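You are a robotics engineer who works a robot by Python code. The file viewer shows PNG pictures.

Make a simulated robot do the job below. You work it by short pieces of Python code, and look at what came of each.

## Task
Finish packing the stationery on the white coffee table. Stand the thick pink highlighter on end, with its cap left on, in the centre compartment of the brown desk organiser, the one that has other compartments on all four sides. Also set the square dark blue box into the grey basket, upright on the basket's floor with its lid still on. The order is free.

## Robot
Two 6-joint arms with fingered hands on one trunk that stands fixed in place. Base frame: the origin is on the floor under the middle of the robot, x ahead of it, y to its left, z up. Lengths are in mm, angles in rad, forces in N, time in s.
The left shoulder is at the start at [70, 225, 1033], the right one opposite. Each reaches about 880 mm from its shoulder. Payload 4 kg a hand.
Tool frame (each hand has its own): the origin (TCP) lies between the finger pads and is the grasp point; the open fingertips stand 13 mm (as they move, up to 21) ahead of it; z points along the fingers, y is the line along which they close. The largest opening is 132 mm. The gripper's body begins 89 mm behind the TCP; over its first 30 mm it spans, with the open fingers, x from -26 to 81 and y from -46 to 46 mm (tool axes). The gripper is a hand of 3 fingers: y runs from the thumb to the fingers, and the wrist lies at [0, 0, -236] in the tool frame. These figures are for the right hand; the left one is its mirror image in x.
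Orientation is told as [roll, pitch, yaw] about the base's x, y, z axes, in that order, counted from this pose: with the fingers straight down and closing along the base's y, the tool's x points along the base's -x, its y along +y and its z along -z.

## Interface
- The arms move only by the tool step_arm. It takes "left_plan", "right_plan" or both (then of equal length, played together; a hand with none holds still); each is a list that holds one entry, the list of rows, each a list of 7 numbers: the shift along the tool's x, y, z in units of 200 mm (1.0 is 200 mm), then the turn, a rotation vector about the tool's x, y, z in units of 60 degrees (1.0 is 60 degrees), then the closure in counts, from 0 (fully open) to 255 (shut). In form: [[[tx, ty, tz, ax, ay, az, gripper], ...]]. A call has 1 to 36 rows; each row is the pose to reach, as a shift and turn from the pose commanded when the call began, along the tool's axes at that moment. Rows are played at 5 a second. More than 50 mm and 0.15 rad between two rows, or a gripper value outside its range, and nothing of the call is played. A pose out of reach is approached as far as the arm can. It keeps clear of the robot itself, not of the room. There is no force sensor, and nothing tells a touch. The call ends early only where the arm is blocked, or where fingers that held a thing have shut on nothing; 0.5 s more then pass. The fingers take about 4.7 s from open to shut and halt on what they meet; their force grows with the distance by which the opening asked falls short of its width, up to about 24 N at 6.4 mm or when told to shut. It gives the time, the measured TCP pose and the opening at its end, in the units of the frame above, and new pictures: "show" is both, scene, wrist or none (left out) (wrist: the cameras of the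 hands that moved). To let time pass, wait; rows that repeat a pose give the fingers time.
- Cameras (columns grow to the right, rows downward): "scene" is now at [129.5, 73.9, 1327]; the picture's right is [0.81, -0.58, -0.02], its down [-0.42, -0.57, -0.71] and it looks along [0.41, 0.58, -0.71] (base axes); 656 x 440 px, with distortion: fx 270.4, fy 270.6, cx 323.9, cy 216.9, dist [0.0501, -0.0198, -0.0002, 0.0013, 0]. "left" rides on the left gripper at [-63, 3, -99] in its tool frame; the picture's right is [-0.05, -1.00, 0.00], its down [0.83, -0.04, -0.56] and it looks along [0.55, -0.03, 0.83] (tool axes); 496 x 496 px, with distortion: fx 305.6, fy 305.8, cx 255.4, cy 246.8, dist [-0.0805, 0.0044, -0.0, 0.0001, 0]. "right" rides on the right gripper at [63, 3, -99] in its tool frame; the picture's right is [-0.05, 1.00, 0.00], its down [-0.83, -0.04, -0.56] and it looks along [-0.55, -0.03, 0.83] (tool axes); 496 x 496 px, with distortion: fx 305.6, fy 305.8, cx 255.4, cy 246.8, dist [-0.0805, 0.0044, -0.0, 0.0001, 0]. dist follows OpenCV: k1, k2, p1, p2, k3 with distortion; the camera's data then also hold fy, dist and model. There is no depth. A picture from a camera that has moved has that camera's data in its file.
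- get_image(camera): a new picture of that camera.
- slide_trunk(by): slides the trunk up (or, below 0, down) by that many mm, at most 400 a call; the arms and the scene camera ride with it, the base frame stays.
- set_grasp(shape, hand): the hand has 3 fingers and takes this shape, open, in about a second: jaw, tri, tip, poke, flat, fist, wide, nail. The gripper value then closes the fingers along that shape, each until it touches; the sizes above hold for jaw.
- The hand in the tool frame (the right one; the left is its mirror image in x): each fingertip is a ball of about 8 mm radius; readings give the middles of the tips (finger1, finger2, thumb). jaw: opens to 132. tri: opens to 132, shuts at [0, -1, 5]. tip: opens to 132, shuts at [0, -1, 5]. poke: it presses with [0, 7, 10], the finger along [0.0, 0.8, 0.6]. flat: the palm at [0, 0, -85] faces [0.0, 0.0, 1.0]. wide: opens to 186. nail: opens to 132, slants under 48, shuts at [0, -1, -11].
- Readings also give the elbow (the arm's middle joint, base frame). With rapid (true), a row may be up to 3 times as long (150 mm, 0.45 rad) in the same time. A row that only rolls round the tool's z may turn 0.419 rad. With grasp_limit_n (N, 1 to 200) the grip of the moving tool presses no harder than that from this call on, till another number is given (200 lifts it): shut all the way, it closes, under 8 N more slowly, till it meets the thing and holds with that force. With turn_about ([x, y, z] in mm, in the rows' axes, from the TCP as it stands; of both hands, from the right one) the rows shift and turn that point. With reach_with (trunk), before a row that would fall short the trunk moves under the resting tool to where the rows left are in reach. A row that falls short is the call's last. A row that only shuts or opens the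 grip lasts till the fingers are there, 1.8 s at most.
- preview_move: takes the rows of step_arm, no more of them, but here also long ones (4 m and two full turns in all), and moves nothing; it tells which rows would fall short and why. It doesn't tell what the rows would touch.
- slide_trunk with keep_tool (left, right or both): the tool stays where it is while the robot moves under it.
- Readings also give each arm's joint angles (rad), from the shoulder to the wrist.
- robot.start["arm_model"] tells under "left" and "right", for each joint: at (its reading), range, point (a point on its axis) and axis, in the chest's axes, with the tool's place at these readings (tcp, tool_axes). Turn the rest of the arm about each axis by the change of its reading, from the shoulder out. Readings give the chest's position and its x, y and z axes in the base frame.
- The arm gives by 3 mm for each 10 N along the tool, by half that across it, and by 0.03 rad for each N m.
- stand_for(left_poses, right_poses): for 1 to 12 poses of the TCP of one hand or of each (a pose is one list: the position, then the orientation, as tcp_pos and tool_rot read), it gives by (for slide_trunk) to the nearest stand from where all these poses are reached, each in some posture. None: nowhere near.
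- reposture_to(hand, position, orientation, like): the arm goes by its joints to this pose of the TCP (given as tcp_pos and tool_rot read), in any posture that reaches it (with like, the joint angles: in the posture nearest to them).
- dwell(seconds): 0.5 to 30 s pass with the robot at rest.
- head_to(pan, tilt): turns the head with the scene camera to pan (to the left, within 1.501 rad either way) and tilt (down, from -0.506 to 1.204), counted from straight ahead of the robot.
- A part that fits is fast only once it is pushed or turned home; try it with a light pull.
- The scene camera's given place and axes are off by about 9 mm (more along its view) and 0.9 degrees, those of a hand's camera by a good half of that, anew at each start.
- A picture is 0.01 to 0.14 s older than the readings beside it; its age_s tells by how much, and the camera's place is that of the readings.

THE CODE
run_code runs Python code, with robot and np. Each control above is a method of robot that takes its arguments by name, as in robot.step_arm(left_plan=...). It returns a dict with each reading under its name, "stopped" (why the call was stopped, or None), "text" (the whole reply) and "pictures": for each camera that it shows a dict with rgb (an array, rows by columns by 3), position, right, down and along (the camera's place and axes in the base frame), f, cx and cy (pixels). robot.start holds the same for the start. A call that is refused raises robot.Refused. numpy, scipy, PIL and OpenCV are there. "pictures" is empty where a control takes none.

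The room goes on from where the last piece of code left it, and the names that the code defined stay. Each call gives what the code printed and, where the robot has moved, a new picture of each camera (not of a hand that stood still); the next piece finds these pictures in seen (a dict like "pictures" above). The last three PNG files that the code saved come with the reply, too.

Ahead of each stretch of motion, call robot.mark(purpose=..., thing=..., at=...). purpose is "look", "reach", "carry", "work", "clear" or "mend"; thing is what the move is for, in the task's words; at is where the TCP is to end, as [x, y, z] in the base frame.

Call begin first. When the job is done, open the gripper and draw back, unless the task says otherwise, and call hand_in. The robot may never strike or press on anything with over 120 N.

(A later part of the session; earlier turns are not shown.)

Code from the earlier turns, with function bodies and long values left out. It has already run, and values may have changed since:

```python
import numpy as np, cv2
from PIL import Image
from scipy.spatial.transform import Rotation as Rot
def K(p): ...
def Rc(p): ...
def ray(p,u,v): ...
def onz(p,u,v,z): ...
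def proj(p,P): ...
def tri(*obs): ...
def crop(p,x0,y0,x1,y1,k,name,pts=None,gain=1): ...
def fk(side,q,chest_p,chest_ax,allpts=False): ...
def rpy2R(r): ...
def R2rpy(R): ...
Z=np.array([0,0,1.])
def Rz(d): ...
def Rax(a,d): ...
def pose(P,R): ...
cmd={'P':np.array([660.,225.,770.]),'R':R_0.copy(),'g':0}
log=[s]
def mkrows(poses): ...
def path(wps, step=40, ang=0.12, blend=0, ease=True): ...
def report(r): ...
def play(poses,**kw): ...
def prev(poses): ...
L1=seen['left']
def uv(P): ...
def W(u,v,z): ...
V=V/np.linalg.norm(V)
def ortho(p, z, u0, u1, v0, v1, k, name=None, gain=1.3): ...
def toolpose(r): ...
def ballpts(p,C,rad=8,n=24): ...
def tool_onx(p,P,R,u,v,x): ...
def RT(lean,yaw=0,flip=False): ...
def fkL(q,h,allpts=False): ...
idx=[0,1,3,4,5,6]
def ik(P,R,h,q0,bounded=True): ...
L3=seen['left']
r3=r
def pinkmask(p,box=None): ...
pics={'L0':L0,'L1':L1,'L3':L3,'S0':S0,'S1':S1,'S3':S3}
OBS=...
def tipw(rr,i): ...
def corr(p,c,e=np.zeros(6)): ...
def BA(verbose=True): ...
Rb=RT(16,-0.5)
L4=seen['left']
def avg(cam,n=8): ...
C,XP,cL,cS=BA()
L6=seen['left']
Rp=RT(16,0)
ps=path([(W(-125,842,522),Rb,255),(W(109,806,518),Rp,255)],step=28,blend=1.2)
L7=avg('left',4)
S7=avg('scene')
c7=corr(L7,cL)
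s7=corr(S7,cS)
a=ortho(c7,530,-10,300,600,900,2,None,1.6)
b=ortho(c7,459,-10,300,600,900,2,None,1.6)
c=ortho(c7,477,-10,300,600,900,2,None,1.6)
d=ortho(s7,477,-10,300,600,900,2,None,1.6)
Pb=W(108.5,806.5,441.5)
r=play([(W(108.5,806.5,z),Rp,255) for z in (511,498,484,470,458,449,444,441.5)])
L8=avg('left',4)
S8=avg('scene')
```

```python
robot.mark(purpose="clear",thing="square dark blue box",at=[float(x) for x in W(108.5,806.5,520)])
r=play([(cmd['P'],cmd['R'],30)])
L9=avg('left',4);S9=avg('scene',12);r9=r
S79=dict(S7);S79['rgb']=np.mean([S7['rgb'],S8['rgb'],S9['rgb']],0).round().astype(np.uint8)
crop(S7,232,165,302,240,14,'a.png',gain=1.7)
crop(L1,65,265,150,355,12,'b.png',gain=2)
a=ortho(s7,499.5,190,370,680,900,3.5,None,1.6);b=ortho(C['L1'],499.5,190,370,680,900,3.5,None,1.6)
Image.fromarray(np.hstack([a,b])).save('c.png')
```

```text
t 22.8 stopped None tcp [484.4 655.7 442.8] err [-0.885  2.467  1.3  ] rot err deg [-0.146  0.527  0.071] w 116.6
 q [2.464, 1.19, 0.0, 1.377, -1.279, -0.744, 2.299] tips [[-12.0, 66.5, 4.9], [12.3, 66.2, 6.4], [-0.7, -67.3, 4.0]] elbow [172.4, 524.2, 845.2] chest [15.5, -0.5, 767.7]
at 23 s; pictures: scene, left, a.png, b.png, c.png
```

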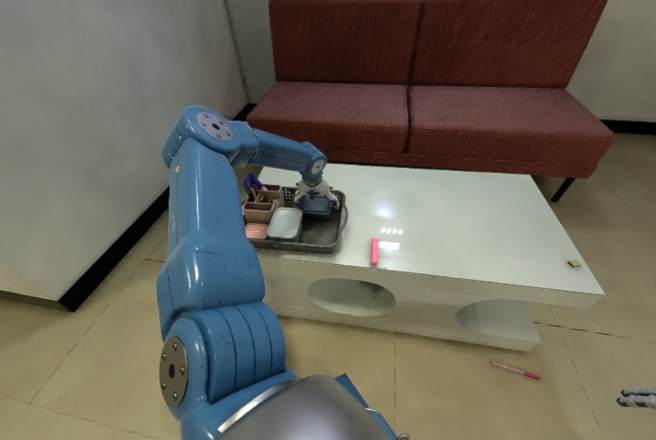

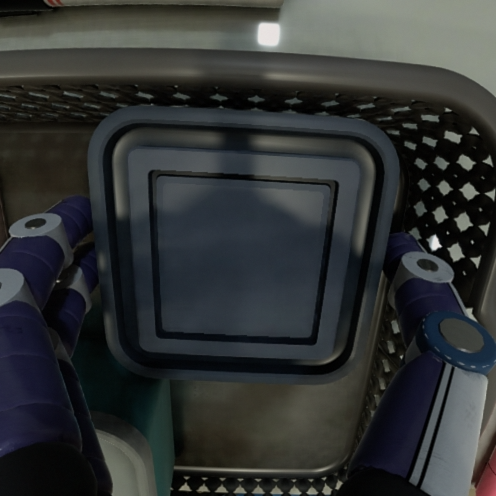

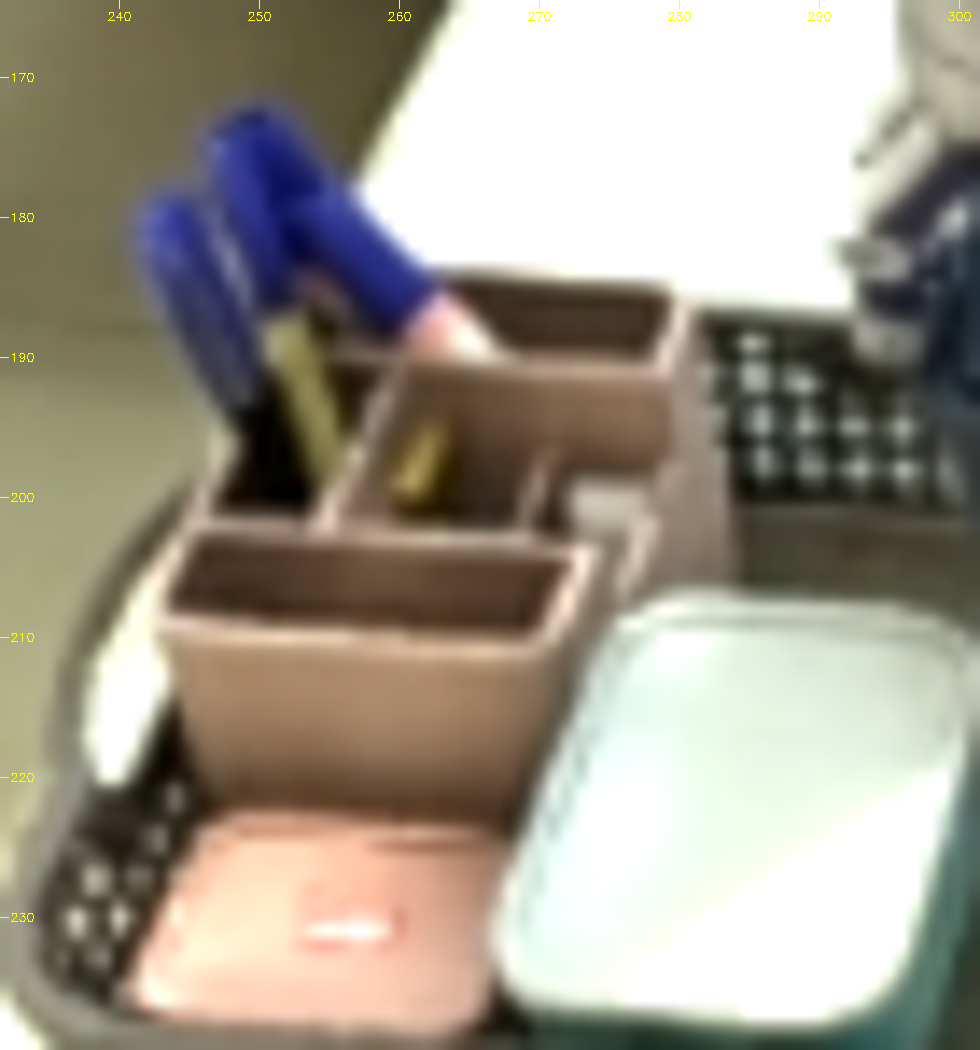

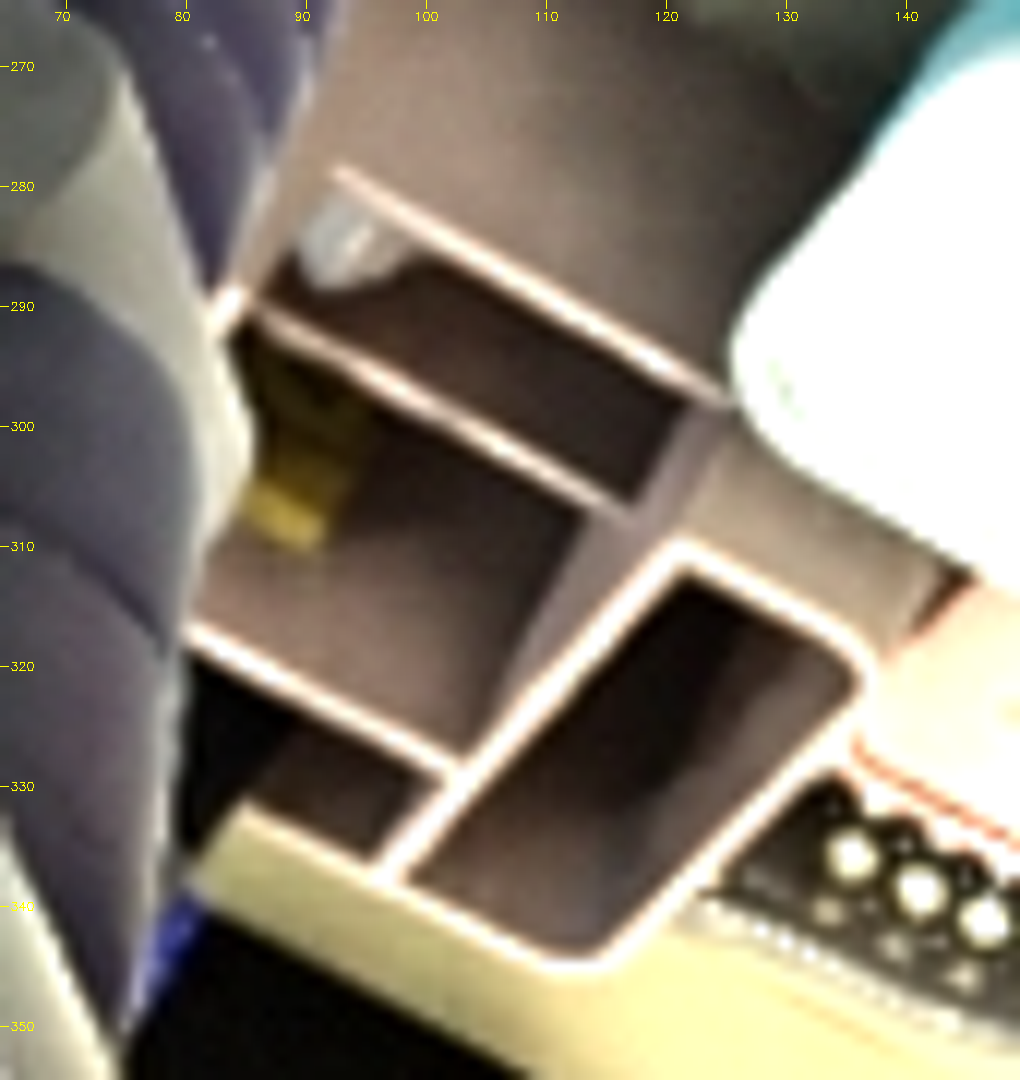

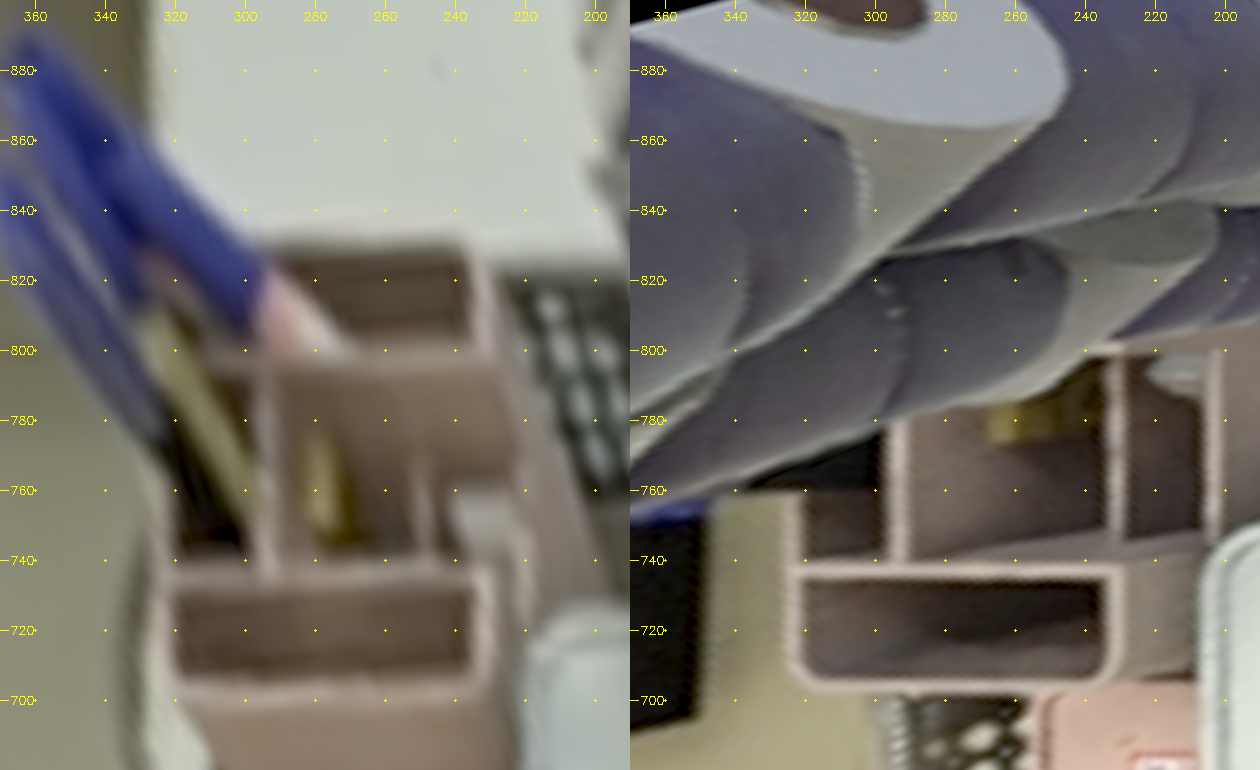

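```python
def ikpath(ps,h,q,pr=True,every=1):
    out=[]
    for i,(P_,R_,g) in enumerate(ps):
        q,e=ik(P_,R_,h,q);out.append((q,e))
        if pr and (i%every==0 or i==len(ps)-1 or e>1): print('  ',uv(P_).round(),q[idx].round(2),round(e,1))
    return out
def simpath(start,wps,**kw):
    sv=dict(cmd);cmd.update(P=start[0],R=start[1],g=start[2]);ps=path(wps,**kw);cmd.update(sv);return ps
seeds=[[2,.8,0,1.3,a,b,c] for a in (-1.5,0,1.5) for b in (-.8,.8) for c in (-2,0,2)]
def allik(P,R,h):
    out=[]
    for q in seeds:
        q,e=ik(P,R,h,q)
        if e<.5 and not any(np.abs(q-o).max()<.02 for o in out): out.append(q)
    return [o[idx].round(2) for o in out]
for h in (768,900,1000):
    print('h',h)
    for fl in (False,True):
        print(' pickB flip',fl,allik(W(-88,606,424),RT(45,0,fl),h))
    print(' pickA',allik(W(-88,695,424),RT(-35),h))
    for yaw in (90,):
      for z in (515,620):
        print(' ins',yaw,z,'camtop',allik(W(272,756,z),RT(45,yaw),h),'cambelow',allik(W(272,756,z),RT(45,yaw,True),h))
```

```text
h 768
 pickB flip False [array([ 2.14,  0.18,  2.21, -2.48, -0.92, -1.6 ]), array([2.14, 0.18, 2.21, 0.66, 0.92, 1.55])]
 pickB flip True [array([ 2.14,  0.18,  2.21, -2.48, -0.92,  1.55]), array([ 2.14,  0.18,  2.21,  0.66,  0.92, -1.6 ])]
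 pickA []
 ins 90 515 camtop [array([ 2.39,  1.1 ,  1.29, -1.58, -1.43, -2.38]), array([2.39, 1.1 , 1.29, 1.56, 1.43, 0.76])] cambelow [array([ 2.39,  1.1 ,  1.29, -1.58, -1.43,  0.76]), array([ 2.39,  1.1 ,  1.29,  1.56,  1.43, -2.38])]
 ins 90 620 camtop [array([ 2.73,  1.15,  1.33, -1.71, -1.71, -2.51]), array([2.73, 1.15, 1.33, 1.43, 1.71, 0.63])] cambelow [array([ 2.73,  1.15,  1.33, -1.71, -1.71,  0.63]), array([ 2.73,  1.15,  1.33,  1.43,  1.71, -2.51])]
h 900
 pickB flip False [array([ 1.71,  0.11,  1.9 , -2.55, -0.96, -1.42]), array([1.71, 0.11, 1.9 , 0.59, 0.96, 1.72])]
 pickB flip True [array([ 1.71,  0.11,  1.9 , -2.55, -0.96,  1.72]), array([ 1.71,  0.11,  1.9 ,  0.59,  0.96, -1.42])]
 pickA []
 ins 90 515 camtop [array([ 1.83,  0.9 ,  1.09, -1.24, -1.05, -2.34]), array([1.83, 0.9 , 1.09, 1.9 , 1.05, 0.81])] cambelow [array([ 1.83,  0.9 ,  1.09, -1.24, -1.05,  0.81]), array([ 1.83,  0.9 ,  1.09,  1.9 ,  1.05, -2.34])]
 ins 90 620 camtop [array([ 2.3 ,  1.09,  1.28, -1.55, -1.36, -2.35]), array([2.31, 1.09, 1.29, 1.59, 1.36, 0.79])] cambelow [array([ 2.3 ,  1.09,  1.28, -1.55, -1.36,  0.79]), array([ 2.3 ,  1.09,  1.29,  1.59,  1.36, -2.35])]
h 1000
 pickB flip False [array([ 1.4 ,  0.08,  1.56, -2.53, -0.92, -1.41]), array([1.4 , 0.08, 1.56, 0.61, 0.92, 1.74])]
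 pickB flip True [array([ 1.4 ,  0.08,  1.56,  0.61,  0.92, -1.41]), array([ 1.4 ,  0.08,  1.56, -2.53, -0.92,  1.74])]
 pickA []
 ins 90 515 camtop [array([ 1.33,  0.73,  0.71, -0.81, -0.92, -2.48]), array([1.33, 0.73, 0.71, 2.34, 0.92, 0.66])] cambelow [array([ 1.33,  0.73,  0.71, -0.8 , -0.92,  0.66]), array([ 1.33,  0.73,  0.71,  2.34,  0.92, -2.48])]
 ins 90 620 camtop [array([ 1.86,  0.92,  1.12, -1.28, -1.07, -2.32]), array([1.86, 0.92, 1.12, 1.86, 1.07, 0.82])] cambelow [array([ 1.86,  0.92,  1.12, -1.28, -1.07,  0.82]), array([ 1.86,  0.92,  1.12,  1.86,  1.07, -2.32])]
at 23 s; pictures: none, as the robot has not moved
```

```python
def roll(R,d): return R@Rot.from_euler('z',d,degrees=True).as_matrix()
Pl=W(108.5,804,525)
wps=[(W(10,720,570),roll(RT(28,15),105),100),(W(-88.7,585,480),RT(45,0,True),170)]
ps=simpath((Pl,Rp,0),wps,ang=0.14,blend=4)
print(len(ps));_=ikpath(ps,768,r['left_joint angles'],every=2)
robot.mark(purpose="clear",thing="square dark blue box",at=[float(x) for x in Pl])
r=play([(W(108.5,806.5,449),Rp,30),(W(108.5,806.5,468),Rp,30),(W(108.5,806,498),Rp,30),(Pl,Rp,30)])
robot.mark(purpose="reach",thing="thick pink highlighter",at=[float(x) for x in W(-88.7,606,424)])
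r=robot.set_grasp(shape='tip',hand='left');log.append(r);cmd['g']=0;report(r)
```

```text
25
   [105. 801. 527.] [ 2.79  1.26  1.44 -1.43 -1.03  2.28] 0.0
   [ 90. 788. 533.] [ 2.8   1.23  1.52 -1.49 -1.05  2.15] 0.0
   [ 74. 774. 541.] [ 2.81  1.19  1.61 -1.54 -1.07  2.  ] 0.0
   [ 57. 760. 548.] [ 2.81  1.15  1.7  -1.59 -1.07  1.86] 0.0
   [ 41. 746. 555.] [ 2.81  1.09  1.78 -1.63 -1.07  1.71] 0.0
   [ 24. 730. 558.] [ 2.8   1.03  1.87 -1.68 -1.05  1.58] 0.0
   [  7. 712. 556.] [ 2.77  0.96  1.96 -1.75 -1.02  1.48] 0.0
   [-10. 692. 549.] [ 2.72  0.86  2.05 -1.83 -0.98  1.42] 0.0
   [-27. 669. 536.] [ 2.65  0.73  2.14 -1.94 -0.93  1.4 ] 0.0
   [-44. 646. 521.] [ 2.56  0.57  2.22 -2.06 -0.88  1.43] 0.0
   [-61. 623. 505.] [ 2.47  0.4   2.28 -2.2  -0.86  1.47] 0.0
   [-78. 599. 489.] [ 2.39  0.21  2.33 -2.32 -0.85  1.51] 0.0
   [-89. 585. 480.] [ 2.34  0.11  2.35 -2.39 -0.86  1.53] 0.0
t 24.1 stopped None tcp [484.2 653.4 526.2] err [0.66  1.957 1.2  ] rot err deg [-0.146  0.527  0.071] w 117.1
 q [2.829, 1.306, 0.0, 1.433, -1.456, -1.07, 2.307] tips [[-11.9, 65.9, 6.3], [12.3, 66.2, 6.4], [-0.7, -67.3, 4.0]] elbow [123.1, 534.7, 842.3] chest [15.6, -0.5, 767.6]
t 25.0 stopped None tcp [484.1 653.5 525.8] err [0.56  2.057 0.8  ] rot err deg [-0.146  0.527  0.071] w 131.7
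 q [2.826, 1.304, 0.0, 1.433, -1.454, -1.068, 2.307] tips [[-11.8, 74.6, 5.1], [11.7, 74.4, 4.7], [-0.2, -75.6, 5.7]] elbow [120.8, 535.8, 837.9] chest [15.5, -0.5, 767.7]
at 25 s; pictures: scene, left
```

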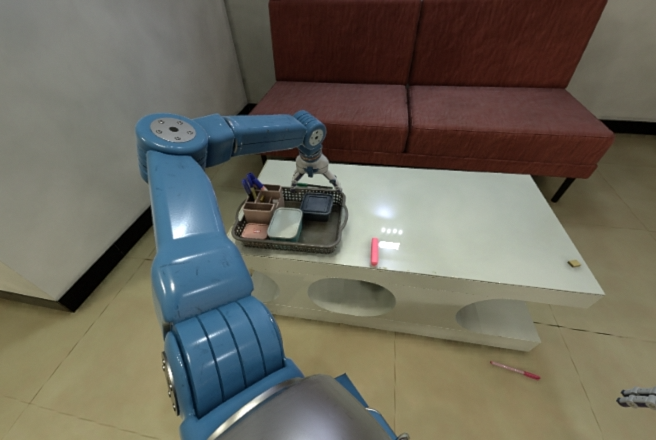

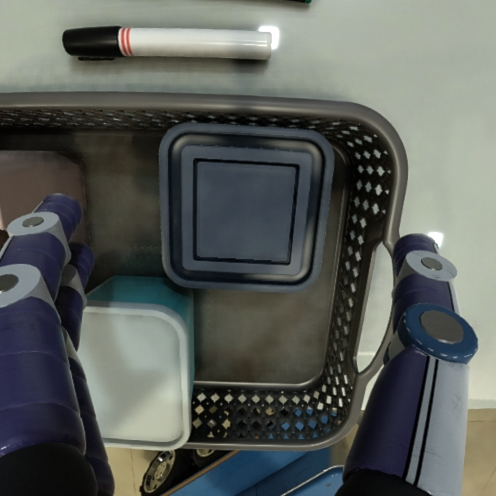

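```python
L10=seen['left'];S10=avg('scene',12);r10=r
ps=path(wps,ang=0.14,blend=4)
pr=prev(ps)
if 'every row is in reach' in pr['text']:
    robot.mark(purpose="reach",thing="thick pink highlighter",at=[float(x) for x in wps[-1][0]])
    r=play(ps)
    L11=avg('left',4);S11=avg('scene');r11=r
    crop(L11,0,0,496,496,2,'a.png',gain=1.3)
```

```text
25 rows: every row is in reach
left fingertips at the last pose, as now bent (base frame): [[520.0, 303.0, 468.0], [532.0, 316.0, 485.0], [419.0, 414.0, 476.0]]
t 30.9 stopped None tcp [472.  358.7 481.2] err [0.128 1.728 1.2  ] rot err deg [ 0.148 -0.144 -0.145] w 44.9
 q [2.346, 0.119, 0.0, 2.375, -2.407, -0.881, 1.536] tips [[-12.1, 30.9, 5.0], [11.3, 28.7, 4.8], [0.0, -30.3, 4.8]] elbow [318.2, 262.4, 970.2] chest [15.5, -0.5, 767.7]
at 31 s; pictures: scene, left, a.png
```

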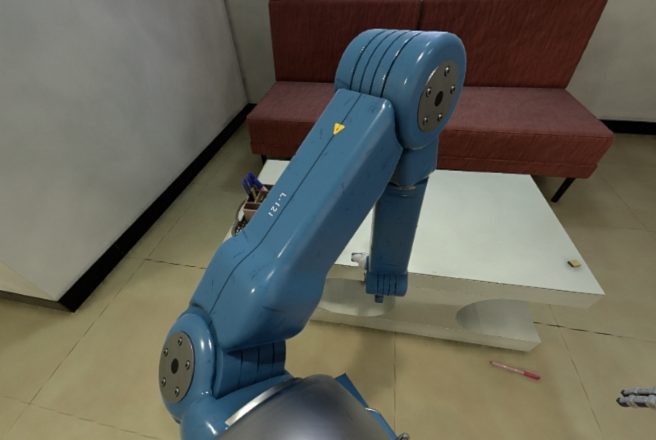

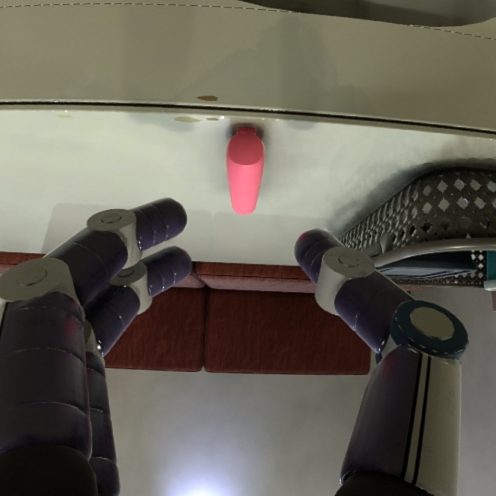

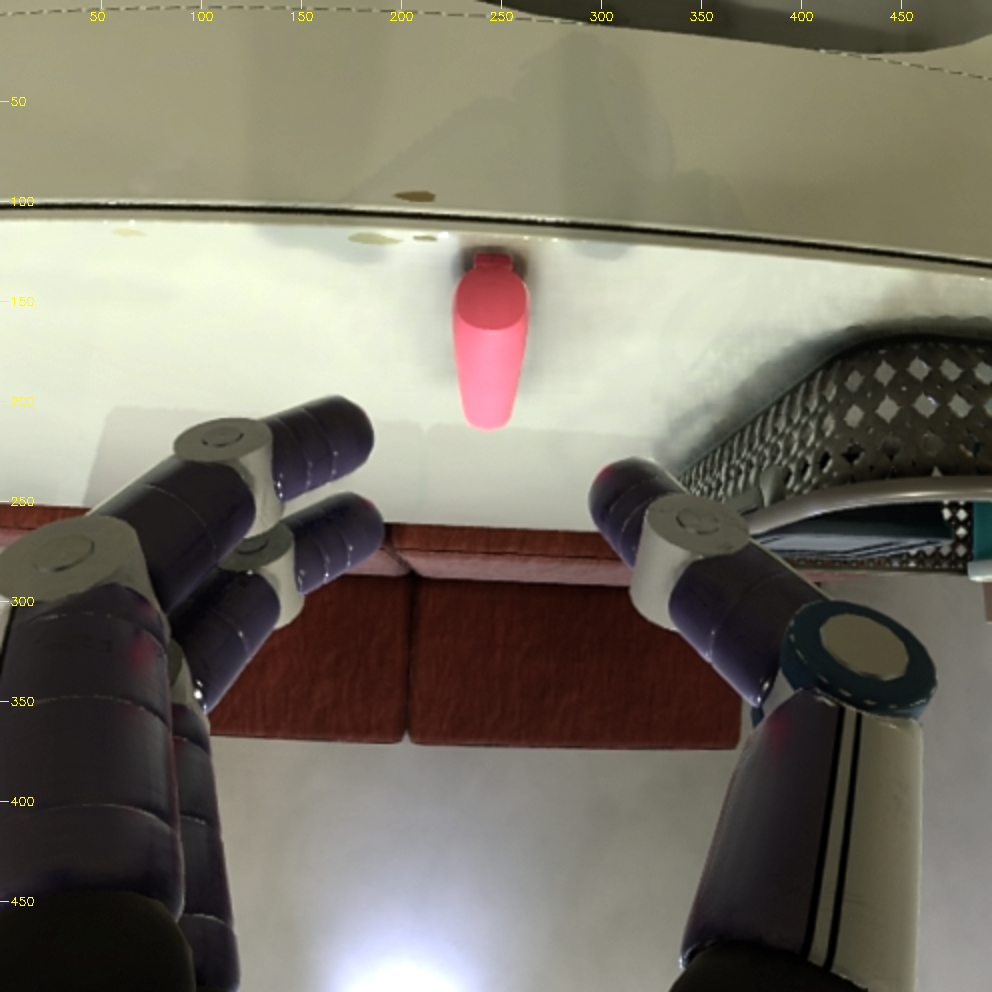

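```python
crop(L11,160,85,300,225,7,'a.png',gain=1.1)
crop(L3,222,232,332,332,9,'b.png',gain=1.1)
a=np.hstack([np.array(Image.fromarray(p['rgb']).crop((140,400,220,496)).resize((560,672),Image.BICUBIC)) for p in (L4,L6)]);Image.fromarray(a).save('c.png')
```

```text
at 31 s; pictures: a.png, b.png, c.png
```

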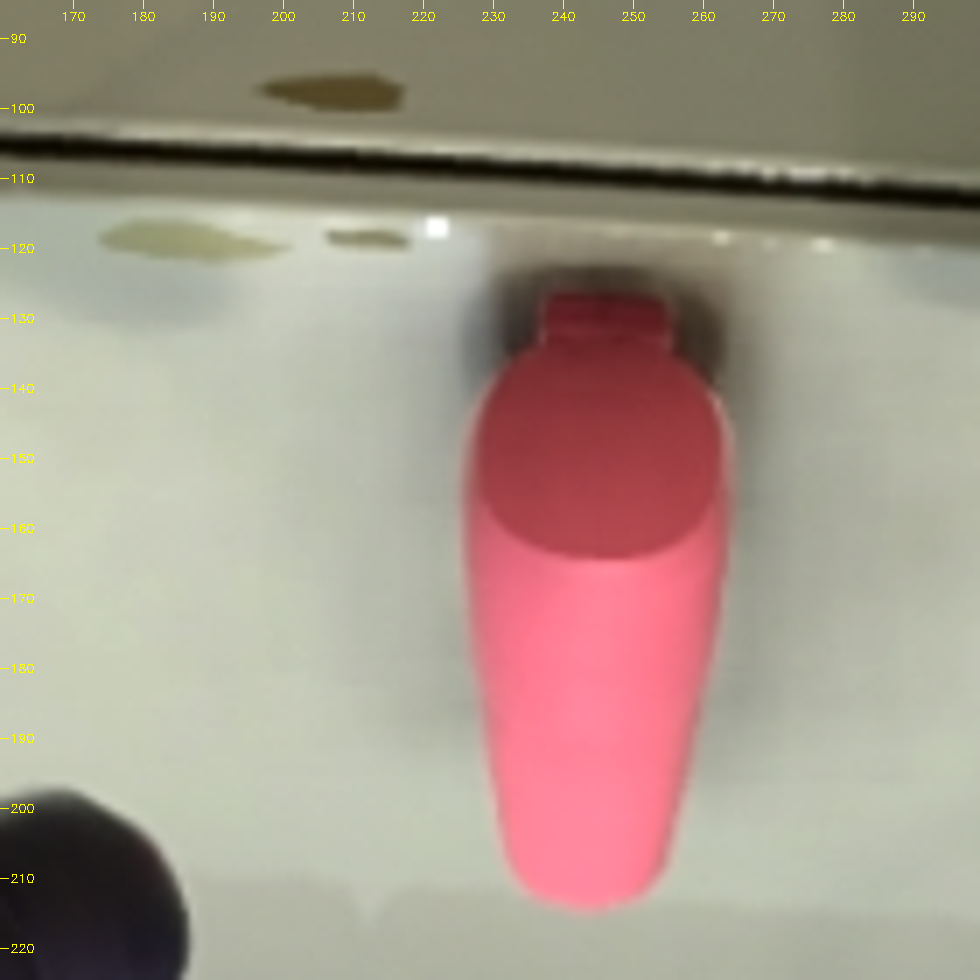

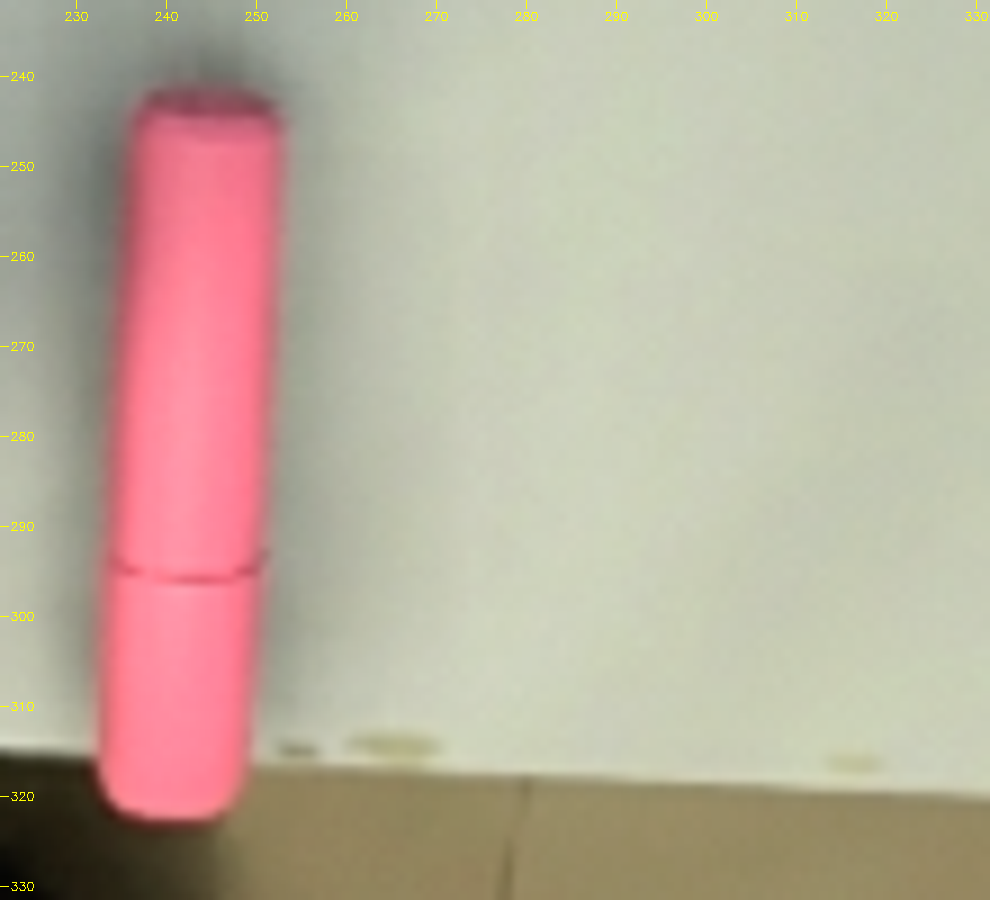

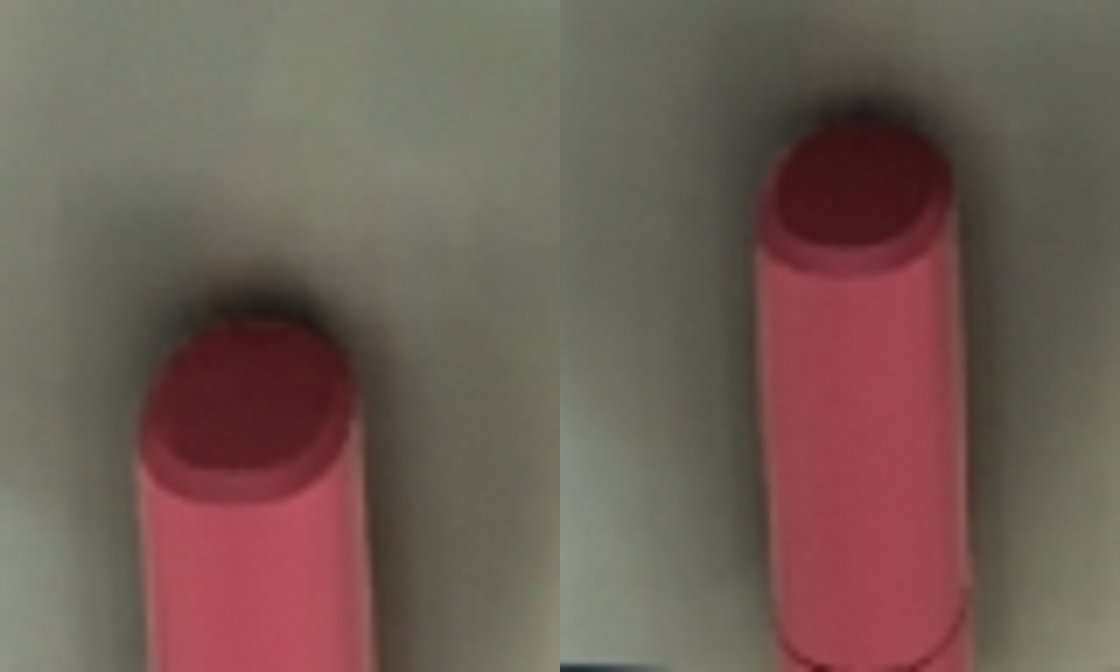

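```python
pics.update({'L11':L11,'L6':L6,'L7':L7})
OBS['spot']={'L3':(265.3,314.4),'L0':(172.5,201),'L11':(186,119)}
OBS['spot2']={'L3':(254.6,315),'L11':(212,118.7)}
OBS['spot3']={'L3':(316.3,316.4),'L11':(63,115.5)}
OBS['hn']={'L3':(240.6,319.1),'L11':(245.2,148.7)}
OBS['hf']={'L3':(244.5,243),'L4':(174.5,455.8),'L6':(182.1,425.6)}
OBS['j2']['L7']=(361,381.5)
C,XP,cL,cS=BA()
P,R=toolpose(r11)
pts=np.vstack([ballpts(C['L11'],P+R@np.array(t)) for t in r11['left_fingertips']])
crop(L11,60,170,420,330,3,'a.png',pts,gain=1.5)
P,R=toolpose(r3)
pts=np.vstack([ballpts(C['L3'],P+R@np.array(t)) for t in r3['left_fingertips']])
crop(L3,0,170,496,330,3,'b.png',pts,gain=1.5)
print(np.linalg.norm(XP['hn']-C['L11']['position'])*35/305.6)
```

```text
cost 16.726188565442655 L [ 6.756 -1.694 -8.05   0.144  0.022  0.062] [1.094 1.864 2.006 0.172 0.211 0.183] S [-4.986 -4.151 -3.783 -0.1   -0.39   0.772]
c1 [-162.8  876.6  455.6] [1.2 1.2 2.5] {'L0': 0.2, 'L1': 0.5, 'L3': 0.2, 'L4': 0.0}
c2 [-162.3  814.5  455.8] [1.2 1.1 2.5] {'L0': 0.2, 'L1': 0.3, 'L3': 0.5, 'L4': 0.1}
c3 [-100.9  815.4  456.1] [1.2 1.1 2.4] {'L0': 0.2, 'L1': 0.3, 'L3': 0.2, 'L4': 0.1}
c4 [-102.   877.5  455.8] [1.2 1.2 2.7] {'L1': 0.7, 'L3': 0.3, 'L4': 0.1}
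cc [-132.1  845.8  455.6] [1.3 1.2 3.1] {'L1': 0.2, 'L3': 0.2, 'S3': 0.2, 'S1': 0.1}
hc [-89.2 650.6 426.2] [1.3 1.1 2.7] {'L0': 0.5, 'L1': 0.4, 'L3': 0.1, 'S1': 0.2, 'S3': 0.7}
we [106.2 916.  402.7] [ 2.5  6.5 10.3] {'L3': 0.2, 'L1': 0.3}
j1 [ 21.2 790.9 461.3] [1.5 1.4 3.5] {'L3': 0.2, 'L1': 0.3, 'S3': 0.2}
j2 [ 20.7 689.3 464.9] [1.3 1.2 3. ] {'L3': 0.1, 'L1': 0.6, 'L7': 0.2}
spot [-119.3  601.9  411.6] [1.3 1.1 2.4] {'L3': 0.3, 'L0': 0.6, 'L11': 0.1}
pt [ 71.5 945.2 414.3] [1.6 2.9 4.6] {'L1': 0.2, 'S3': 0.3, 'S1': 0.2}
pc [216.  951.8 415.7] [2.2 4.2 5. ] {'L1': 0.1, 'S3': 0.2}
tc [-667.6  598.7  404.8] [13.6  3.5 13.5] {'S1': 0.2, 'S3': 0.2}
o1 [321.9 707.  500.9] [3.3 3.  3.8] {'S4': 0.5, 'L1': 0.3}
o2 [233.6 708.4 500.8] [2.8 2.4 3.6] {'S4': 0.0, 'L1': 0.0}
o3 [230.7 739.6 502.8] [2.8 2.6 3.7] {'S4': 0.2, 'L1': 0.1}
o4 [324.2 738.8 500.6] [3.2 3.2 3.8] {'S4': 0.1, 'L1': 0.0}
o5 [293.3 739.9 501.7] [3.1 3.  3.8] {'S4': 0.2, 'L1': 0.1}
spot2 [-105.6  600.6  411.8] [1.3 1.2 2.4] {'L3': 0.1, 'L11': 0.0}
spot3 [-184.5  601.   411.7] [1.5 1.2 2.4] {'L3': 0.4, 'L11': 0.2}
hn [-88.  603.  426.6] [1.2 1.2 2.3] {'L3': 0.2, 'L11': 0.1}
hf [-89.4 697.4 420.9] [1.4 1.2 2.6] {'L3': 0.1, 'L4': 0.2, 'L6': 0.3}
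[array([-0.3, -0.3]), array([-0.2,  0.3]), array([-0.2, -0.4]), array([ 0.2, -0.1]), array([0.3, 0.8]), array([0.4, 0. ]), array([0.3, 0.6])]
18.5427365652674
at 31 s; pictures: a.png, b.png
```

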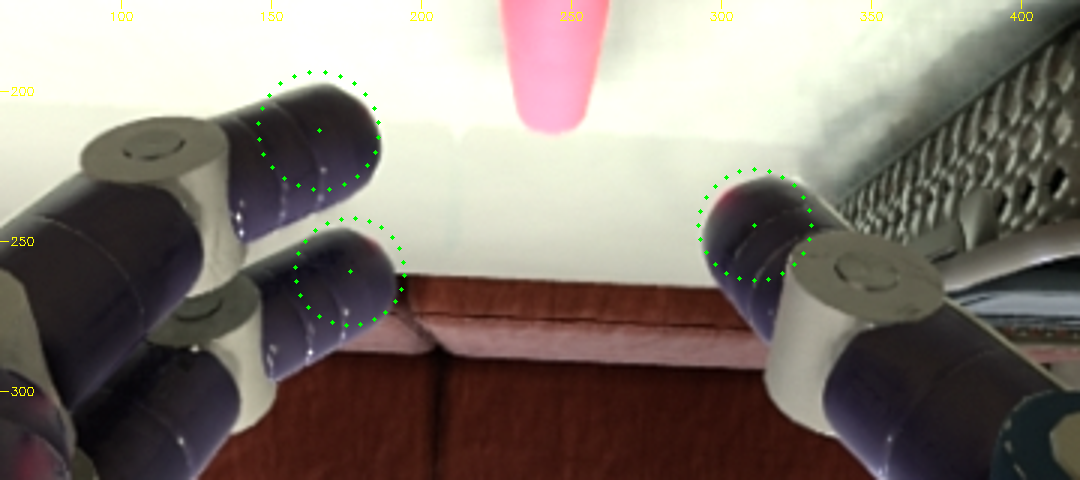

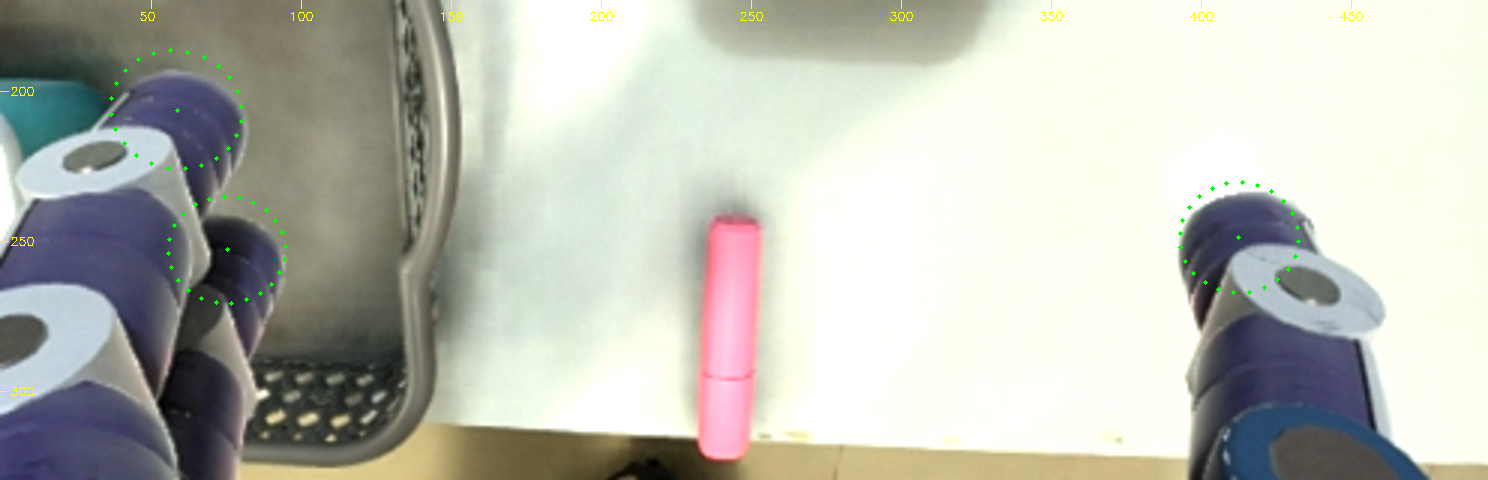

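```python
hn,hf=XP['hn'],XP['hf'];ax=(hf-hn)/np.linalg.norm(hf-hn)
Rg=RT(23,-0.8,True)
Gh=hn+ax*17-Rg[:,2]*5-np.array([0,1.3,0.8])
print(uv(Gh),[uv(Gh+Rg@np.array(t)) for t in ([-12,18,5],[12,18,5],[0,-18,5])])
ps=path([(Gh+Z*18-V*3,Rg,175),(Gh,Rg,175)],step=16,ang=0.1,blend=0.8)
o=ikpath(ps,768,r['left_joint angles']);qg=o[-1][0];prev(ps)
def Rins(yaw,lean=63.5): return RT(lean,yaw)
print((Rins(70)@Rg.T)@ax)
for h in (768,):
  for yaw in (55,70,85):
    print('yaw',yaw,h)
    p2=simpath((Gh,Rg,255),[(Gh+Z*110,Rg,255),(W(150,720,640),Rins(yaw),255),(W(272,756,600),Rins(yaw),255),(W(272,756,523),Rins(yaw),255)],ang=.14,blend=2)
    _=ikpath(p2,h,qg,every=3)
```

```text
[-89.146 617.065 429.41 ] [array([-107.018,  607.723,  420.119]), array([-107.326,  629.813,  429.496]), array([-71.175, 619.27 , 424.808])]
   [-89. 588. 477.] [ 2.35  0.16  2.33 -2.38 -0.82  1.46] 0.0
   [-89. 593. 471.] [ 2.37  0.25  2.29 -2.34 -0.75  1.33] 0.0
   [-89. 600. 463.] [ 2.39  0.34  2.23 -2.25 -0.67  1.14] 0.0
   [-89. 607. 455.] [ 2.39  0.42  2.16 -2.11 -0.58  0.92] 0.0
   [-89. 613. 445.] [ 2.38  0.46  2.1  -1.98 -0.52  0.75] 0.0
   [-89. 616. 435.] [ 2.35  0.47  2.07 -1.96 -0.5   0.72] 0.0
   [-89. 617. 429.] [ 2.33  0.47  2.06 -1.98 -0.49  0.74] 0.0
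7 rows: every row is in reach
left fingertips at the last pose, as now bent (base frame): [[508.0, 354.0, 420.0], [523.0, 370.0, 430.0], [473.0, 404.0, 426.0]]
[-0.001 -0.    -1.   ]
yaw 55 768
   [-89. 617. 445.] [ 2.38  0.48  2.08 -1.92 -0.51  0.66] 0.0
   [-79. 621. 527.] [ 2.64  0.55  2.1  -1.48 -0.65  0.08] 0.0
   [-45. 636. 558.] [ 2.69  0.6   1.98 -1.22 -0.87 -0.53] 0.0
   [ -5. 653. 575.] [ 2.66  0.59  1.87 -1.16 -1.07 -1.  ] 0.0
   [ 34. 670. 591.] [ 2.62  0.6   1.8  -1.23 -1.24 -1.37] 0.0
   [ 74. 687. 608.] [ 2.61  0.63  1.81 -1.4  -1.38 -1.68] 0.0
   [114. 704. 625.] [ 2.64  0.74  1.87 -1.67 -1.53 -1.97] 0.0
   [169. 725. 629.] [ 2.79  1.11  1.95 -2.13 -1.78 -2.35] 0.0
   [197. 734. 623.] [ 2.97  1.45  1.95 -2.47 -1.96 -2.63] 1.7
   [225. 742. 610.] [ 2.97  1.53  1.88 -2.58 -1.95 -2.72] 15.7
   [248. 749. 589.] [ 2.92  1.57  1.82 -2.63 -1.89 -2.73] 24.4
   [270. 755. 568.] [ 2.85  1.57  1.75 -2.63 -1.81 -2.69] 30.3
   [272. 756. 538.] [ 2.76  1.57  1.74 -2.64 -1.75 -2.62] 23.2
   [272. 756. 523.] [ 2.72  1.57  1.74 -2.64 -1.72 -2.58] 18.3
yaw 70 768
   [-89. 617. 445.] [ 2.38  0.48  2.08 -1.92 -0.51  0.66] 0.0
   [-77. 622. 530.] [ 2.65  0.57  2.09 -1.45 -0.66  0.04] 0.0
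   [-39. 639. 561.] [ 2.69  0.62  1.93 -1.15 -0.91 -0.63] 0.0
   [  5. 658. 579.] [ 2.63  0.61  1.77 -1.06 -1.15 -1.13] 0.0
   [ 49. 676. 597.] [ 2.56  0.6   1.67 -1.12 -1.35 -1.52] 0.0
   [ 93. 695. 616.] [ 2.52  0.62  1.65 -1.3  -1.49 -1.85] 0.0
   [141. 715. 631.] [ 2.54  0.73  1.71 -1.59 -1.61 -2.13] 0.0
   [222. 741. 612.] [ 2.65  1.1   1.72 -2.03 -1.76 -2.35] 0.0
   [272. 756. 539.] [ 2.5   1.22  1.62 -2.16 -1.63 -2.32] 0.0
   [272. 756. 523.] [ 2.41  1.17  1.6  -2.11 -1.57 -2.27] 0.0
yaw 85 768
   [-89. 617. 445.] [ 2.38  0.48  2.08 -1.92 -0.51  0.66] 0.0
   [-77. 622. 530.] [ 2.65  0.58  2.08 -1.43 -0.66  0.02] 0.0
   [-36. 640. 562.] [ 2.69  0.64  1.89 -1.09 -0.94 -0.68] 0.0
   [ 11. 660. 582.] [ 2.6   0.63  1.68 -0.97 -1.22 -1.2 ] 0.0
   [ 58. 680. 601.] [ 2.49  0.61  1.52 -1.01 -1.45 -1.61] 0.0
   [105. 701. 621.] [ 2.42  0.61  1.45 -1.17 -1.6  -1.96] 0.0
   [165. 723. 629.] [ 2.41  0.73  1.47 -1.45 -1.68 -2.2 ] 0.0
   [247. 749. 590.] [ 2.39  0.95  1.43 -1.71 -1.66 -2.29] 0.0
   [272. 756. 523.] [ 2.17  0.94  1.33 -1.67 -1.49 -2.24] 0.0
at 31 s; pictures: scene
```

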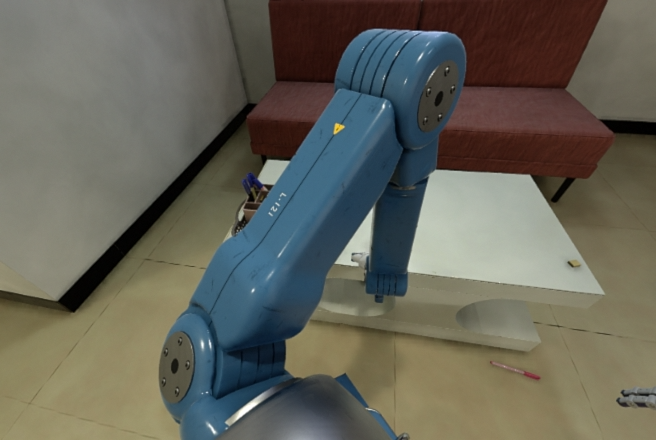

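```python
robot.mark(purpose="reach",thing="thick pink highlighter",at=[float(x) for x in Gh])
r=play(ps)
L12=avg('left',4);r12=r
c12=corr(L12,cL)
print([uv(tipw(r,i)).round(1) for i in range(3)])
pts=np.vstack([ballpts(c12,tipw(r,i)) for i in range(3)]+[proj(c12,[hn,hf])])
crop(L12,60,120,420,380,3,'a.png',pts,gain=1.3)
```

```text
t 33.2 stopped None tcp [494.8 380.2 430. ] err [0.225 0.579 0.59 ] rot err deg [ 0.02   0.055 -0.01 ] w 43.1
 q [2.335, 0.483, 0.0, 2.08, -2.009, -0.51, 0.752] tips [[-11.8, 28.4, 4.7], [11.3, 28.7, 4.8], [0.4, -29.8, 4.2]] elbow [295.1, 372.4, 944.2] chest [15.5, -0.5, 767.7]
[array([-117.2,  608.2,  421. ]), array([-117.8,  629.5,  430. ]), array([-59.1, 620.1, 426.3])]
at 33 s; pictures: scene, left, a.png
```

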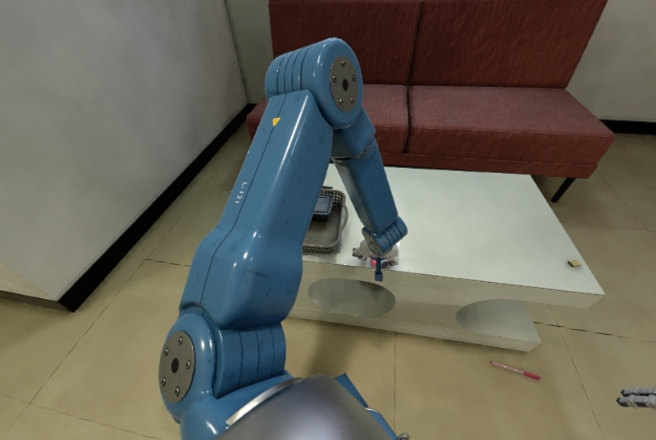

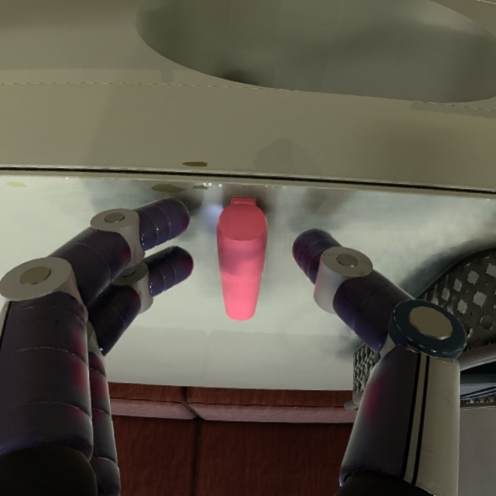

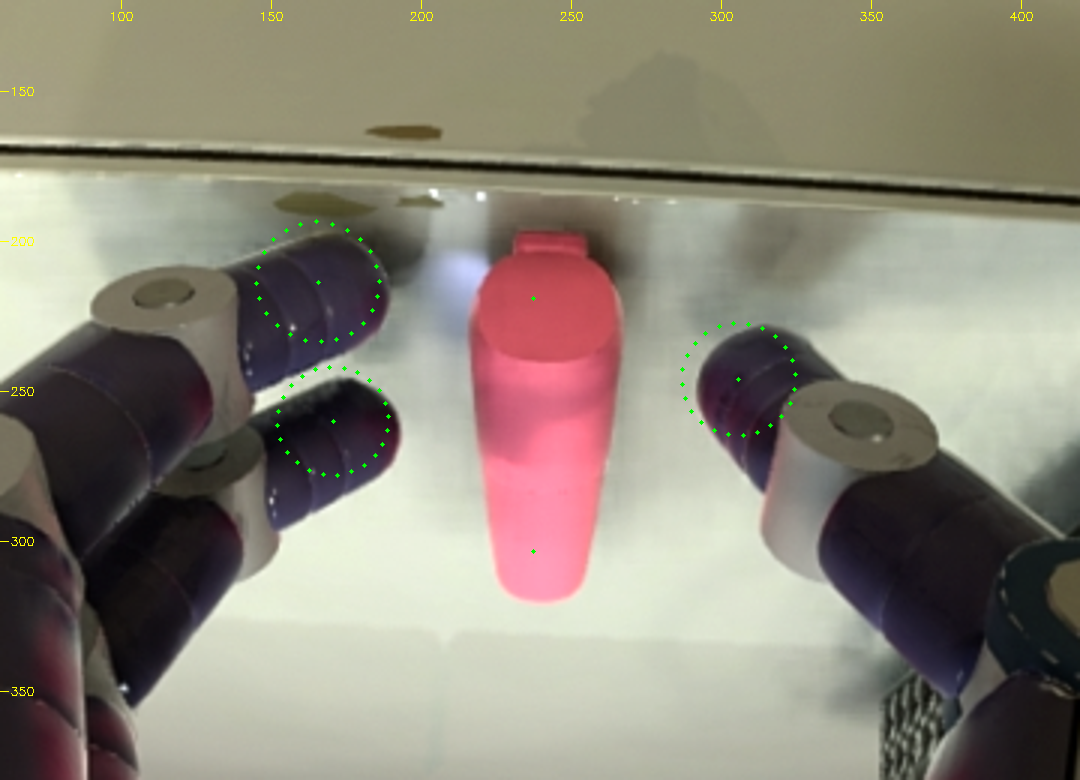

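```python
r=play([(cmd['P'],cmd['R'],255)],grasp_limit_n=7)
L13=avg('left',4);r13=r
crop(L13,60,120,420,380,3,'a.png',gain=1.3)
```

```text
t 35.3 stopped None tcp [494.7 380.2 429.9] err [0.125 0.579 0.49 ] rot err deg [ 0.02   0.055 -0.01 ] w 18.8
 q [2.335, 0.483, 0.0, 2.08, -2.009, -0.51, 0.752] tips [[-11.3, 16.5, 4.8], [12.1, 14.9, 5.4], [-0.8, -18.4, 4.1]] elbow [295.1, 372.4, 944.2] chest [15.5, -0.6, 767.7]
at 35 s; pictures: scene, left, a.png
```

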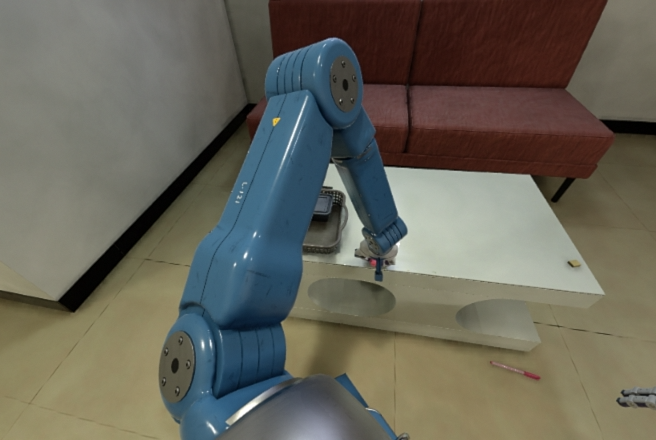

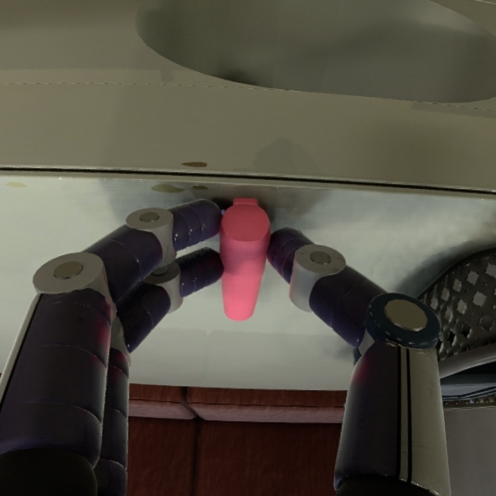

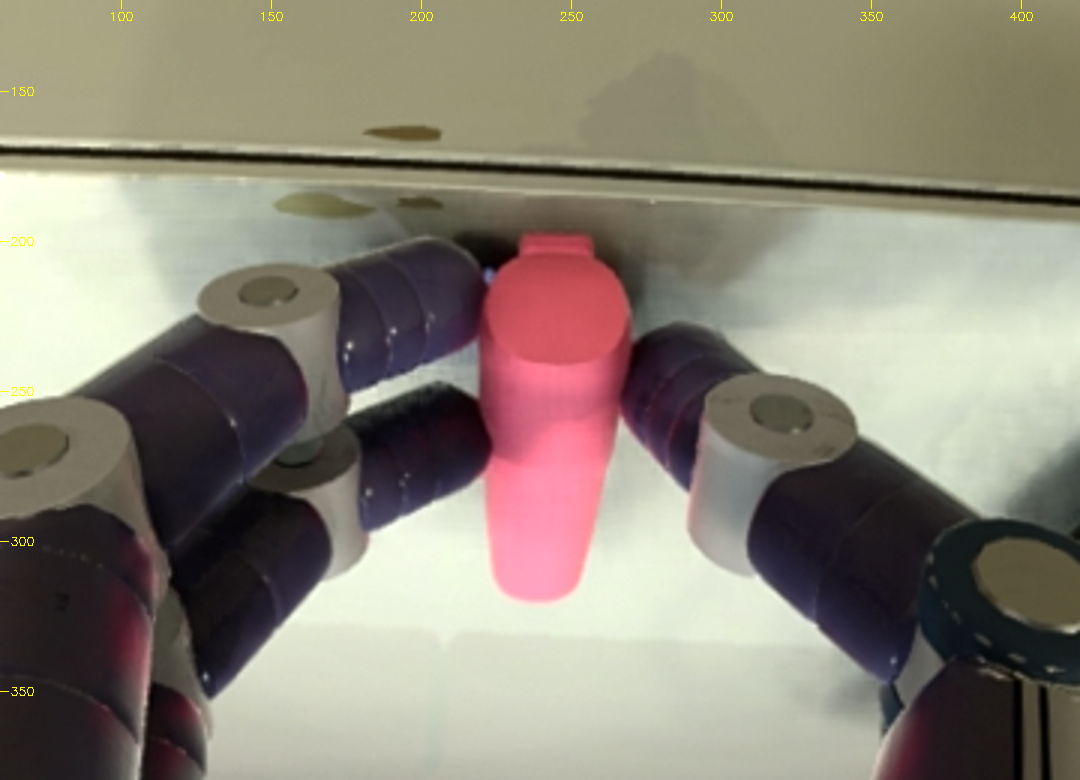

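```python
robot.mark(purpose="carry",thing="thick pink highlighter",at=[float(x) for x in W(272,757,524)])
r=play([(Gh+Z*d+V*d*0.3,Rg,255) for d in (4,13,26,40)])
L14=avg('left',4);r14=r
crop(L14,60,120,420,380,3,'a.png',gain=1.3)
```

```text
t 36.6 stopped None tcp [501.  389.7 471. ] err [-1.952  1.486  1.59 ] rot err deg [-0.064  0.213  0.069] w 16.8
 q [2.466, 0.546, 0.0, 2.089, -1.812, -0.555, 0.497] tips [[-11.4, 15.5, 4.4], [12.6, 14.7, 5.0], [-0.3, -17.6, 4.4]] elbow [266.4, 393.3, 964.7] chest [15.6, -0.6, 767.6]
at 37 s; pictures: scene, left, a.png
```

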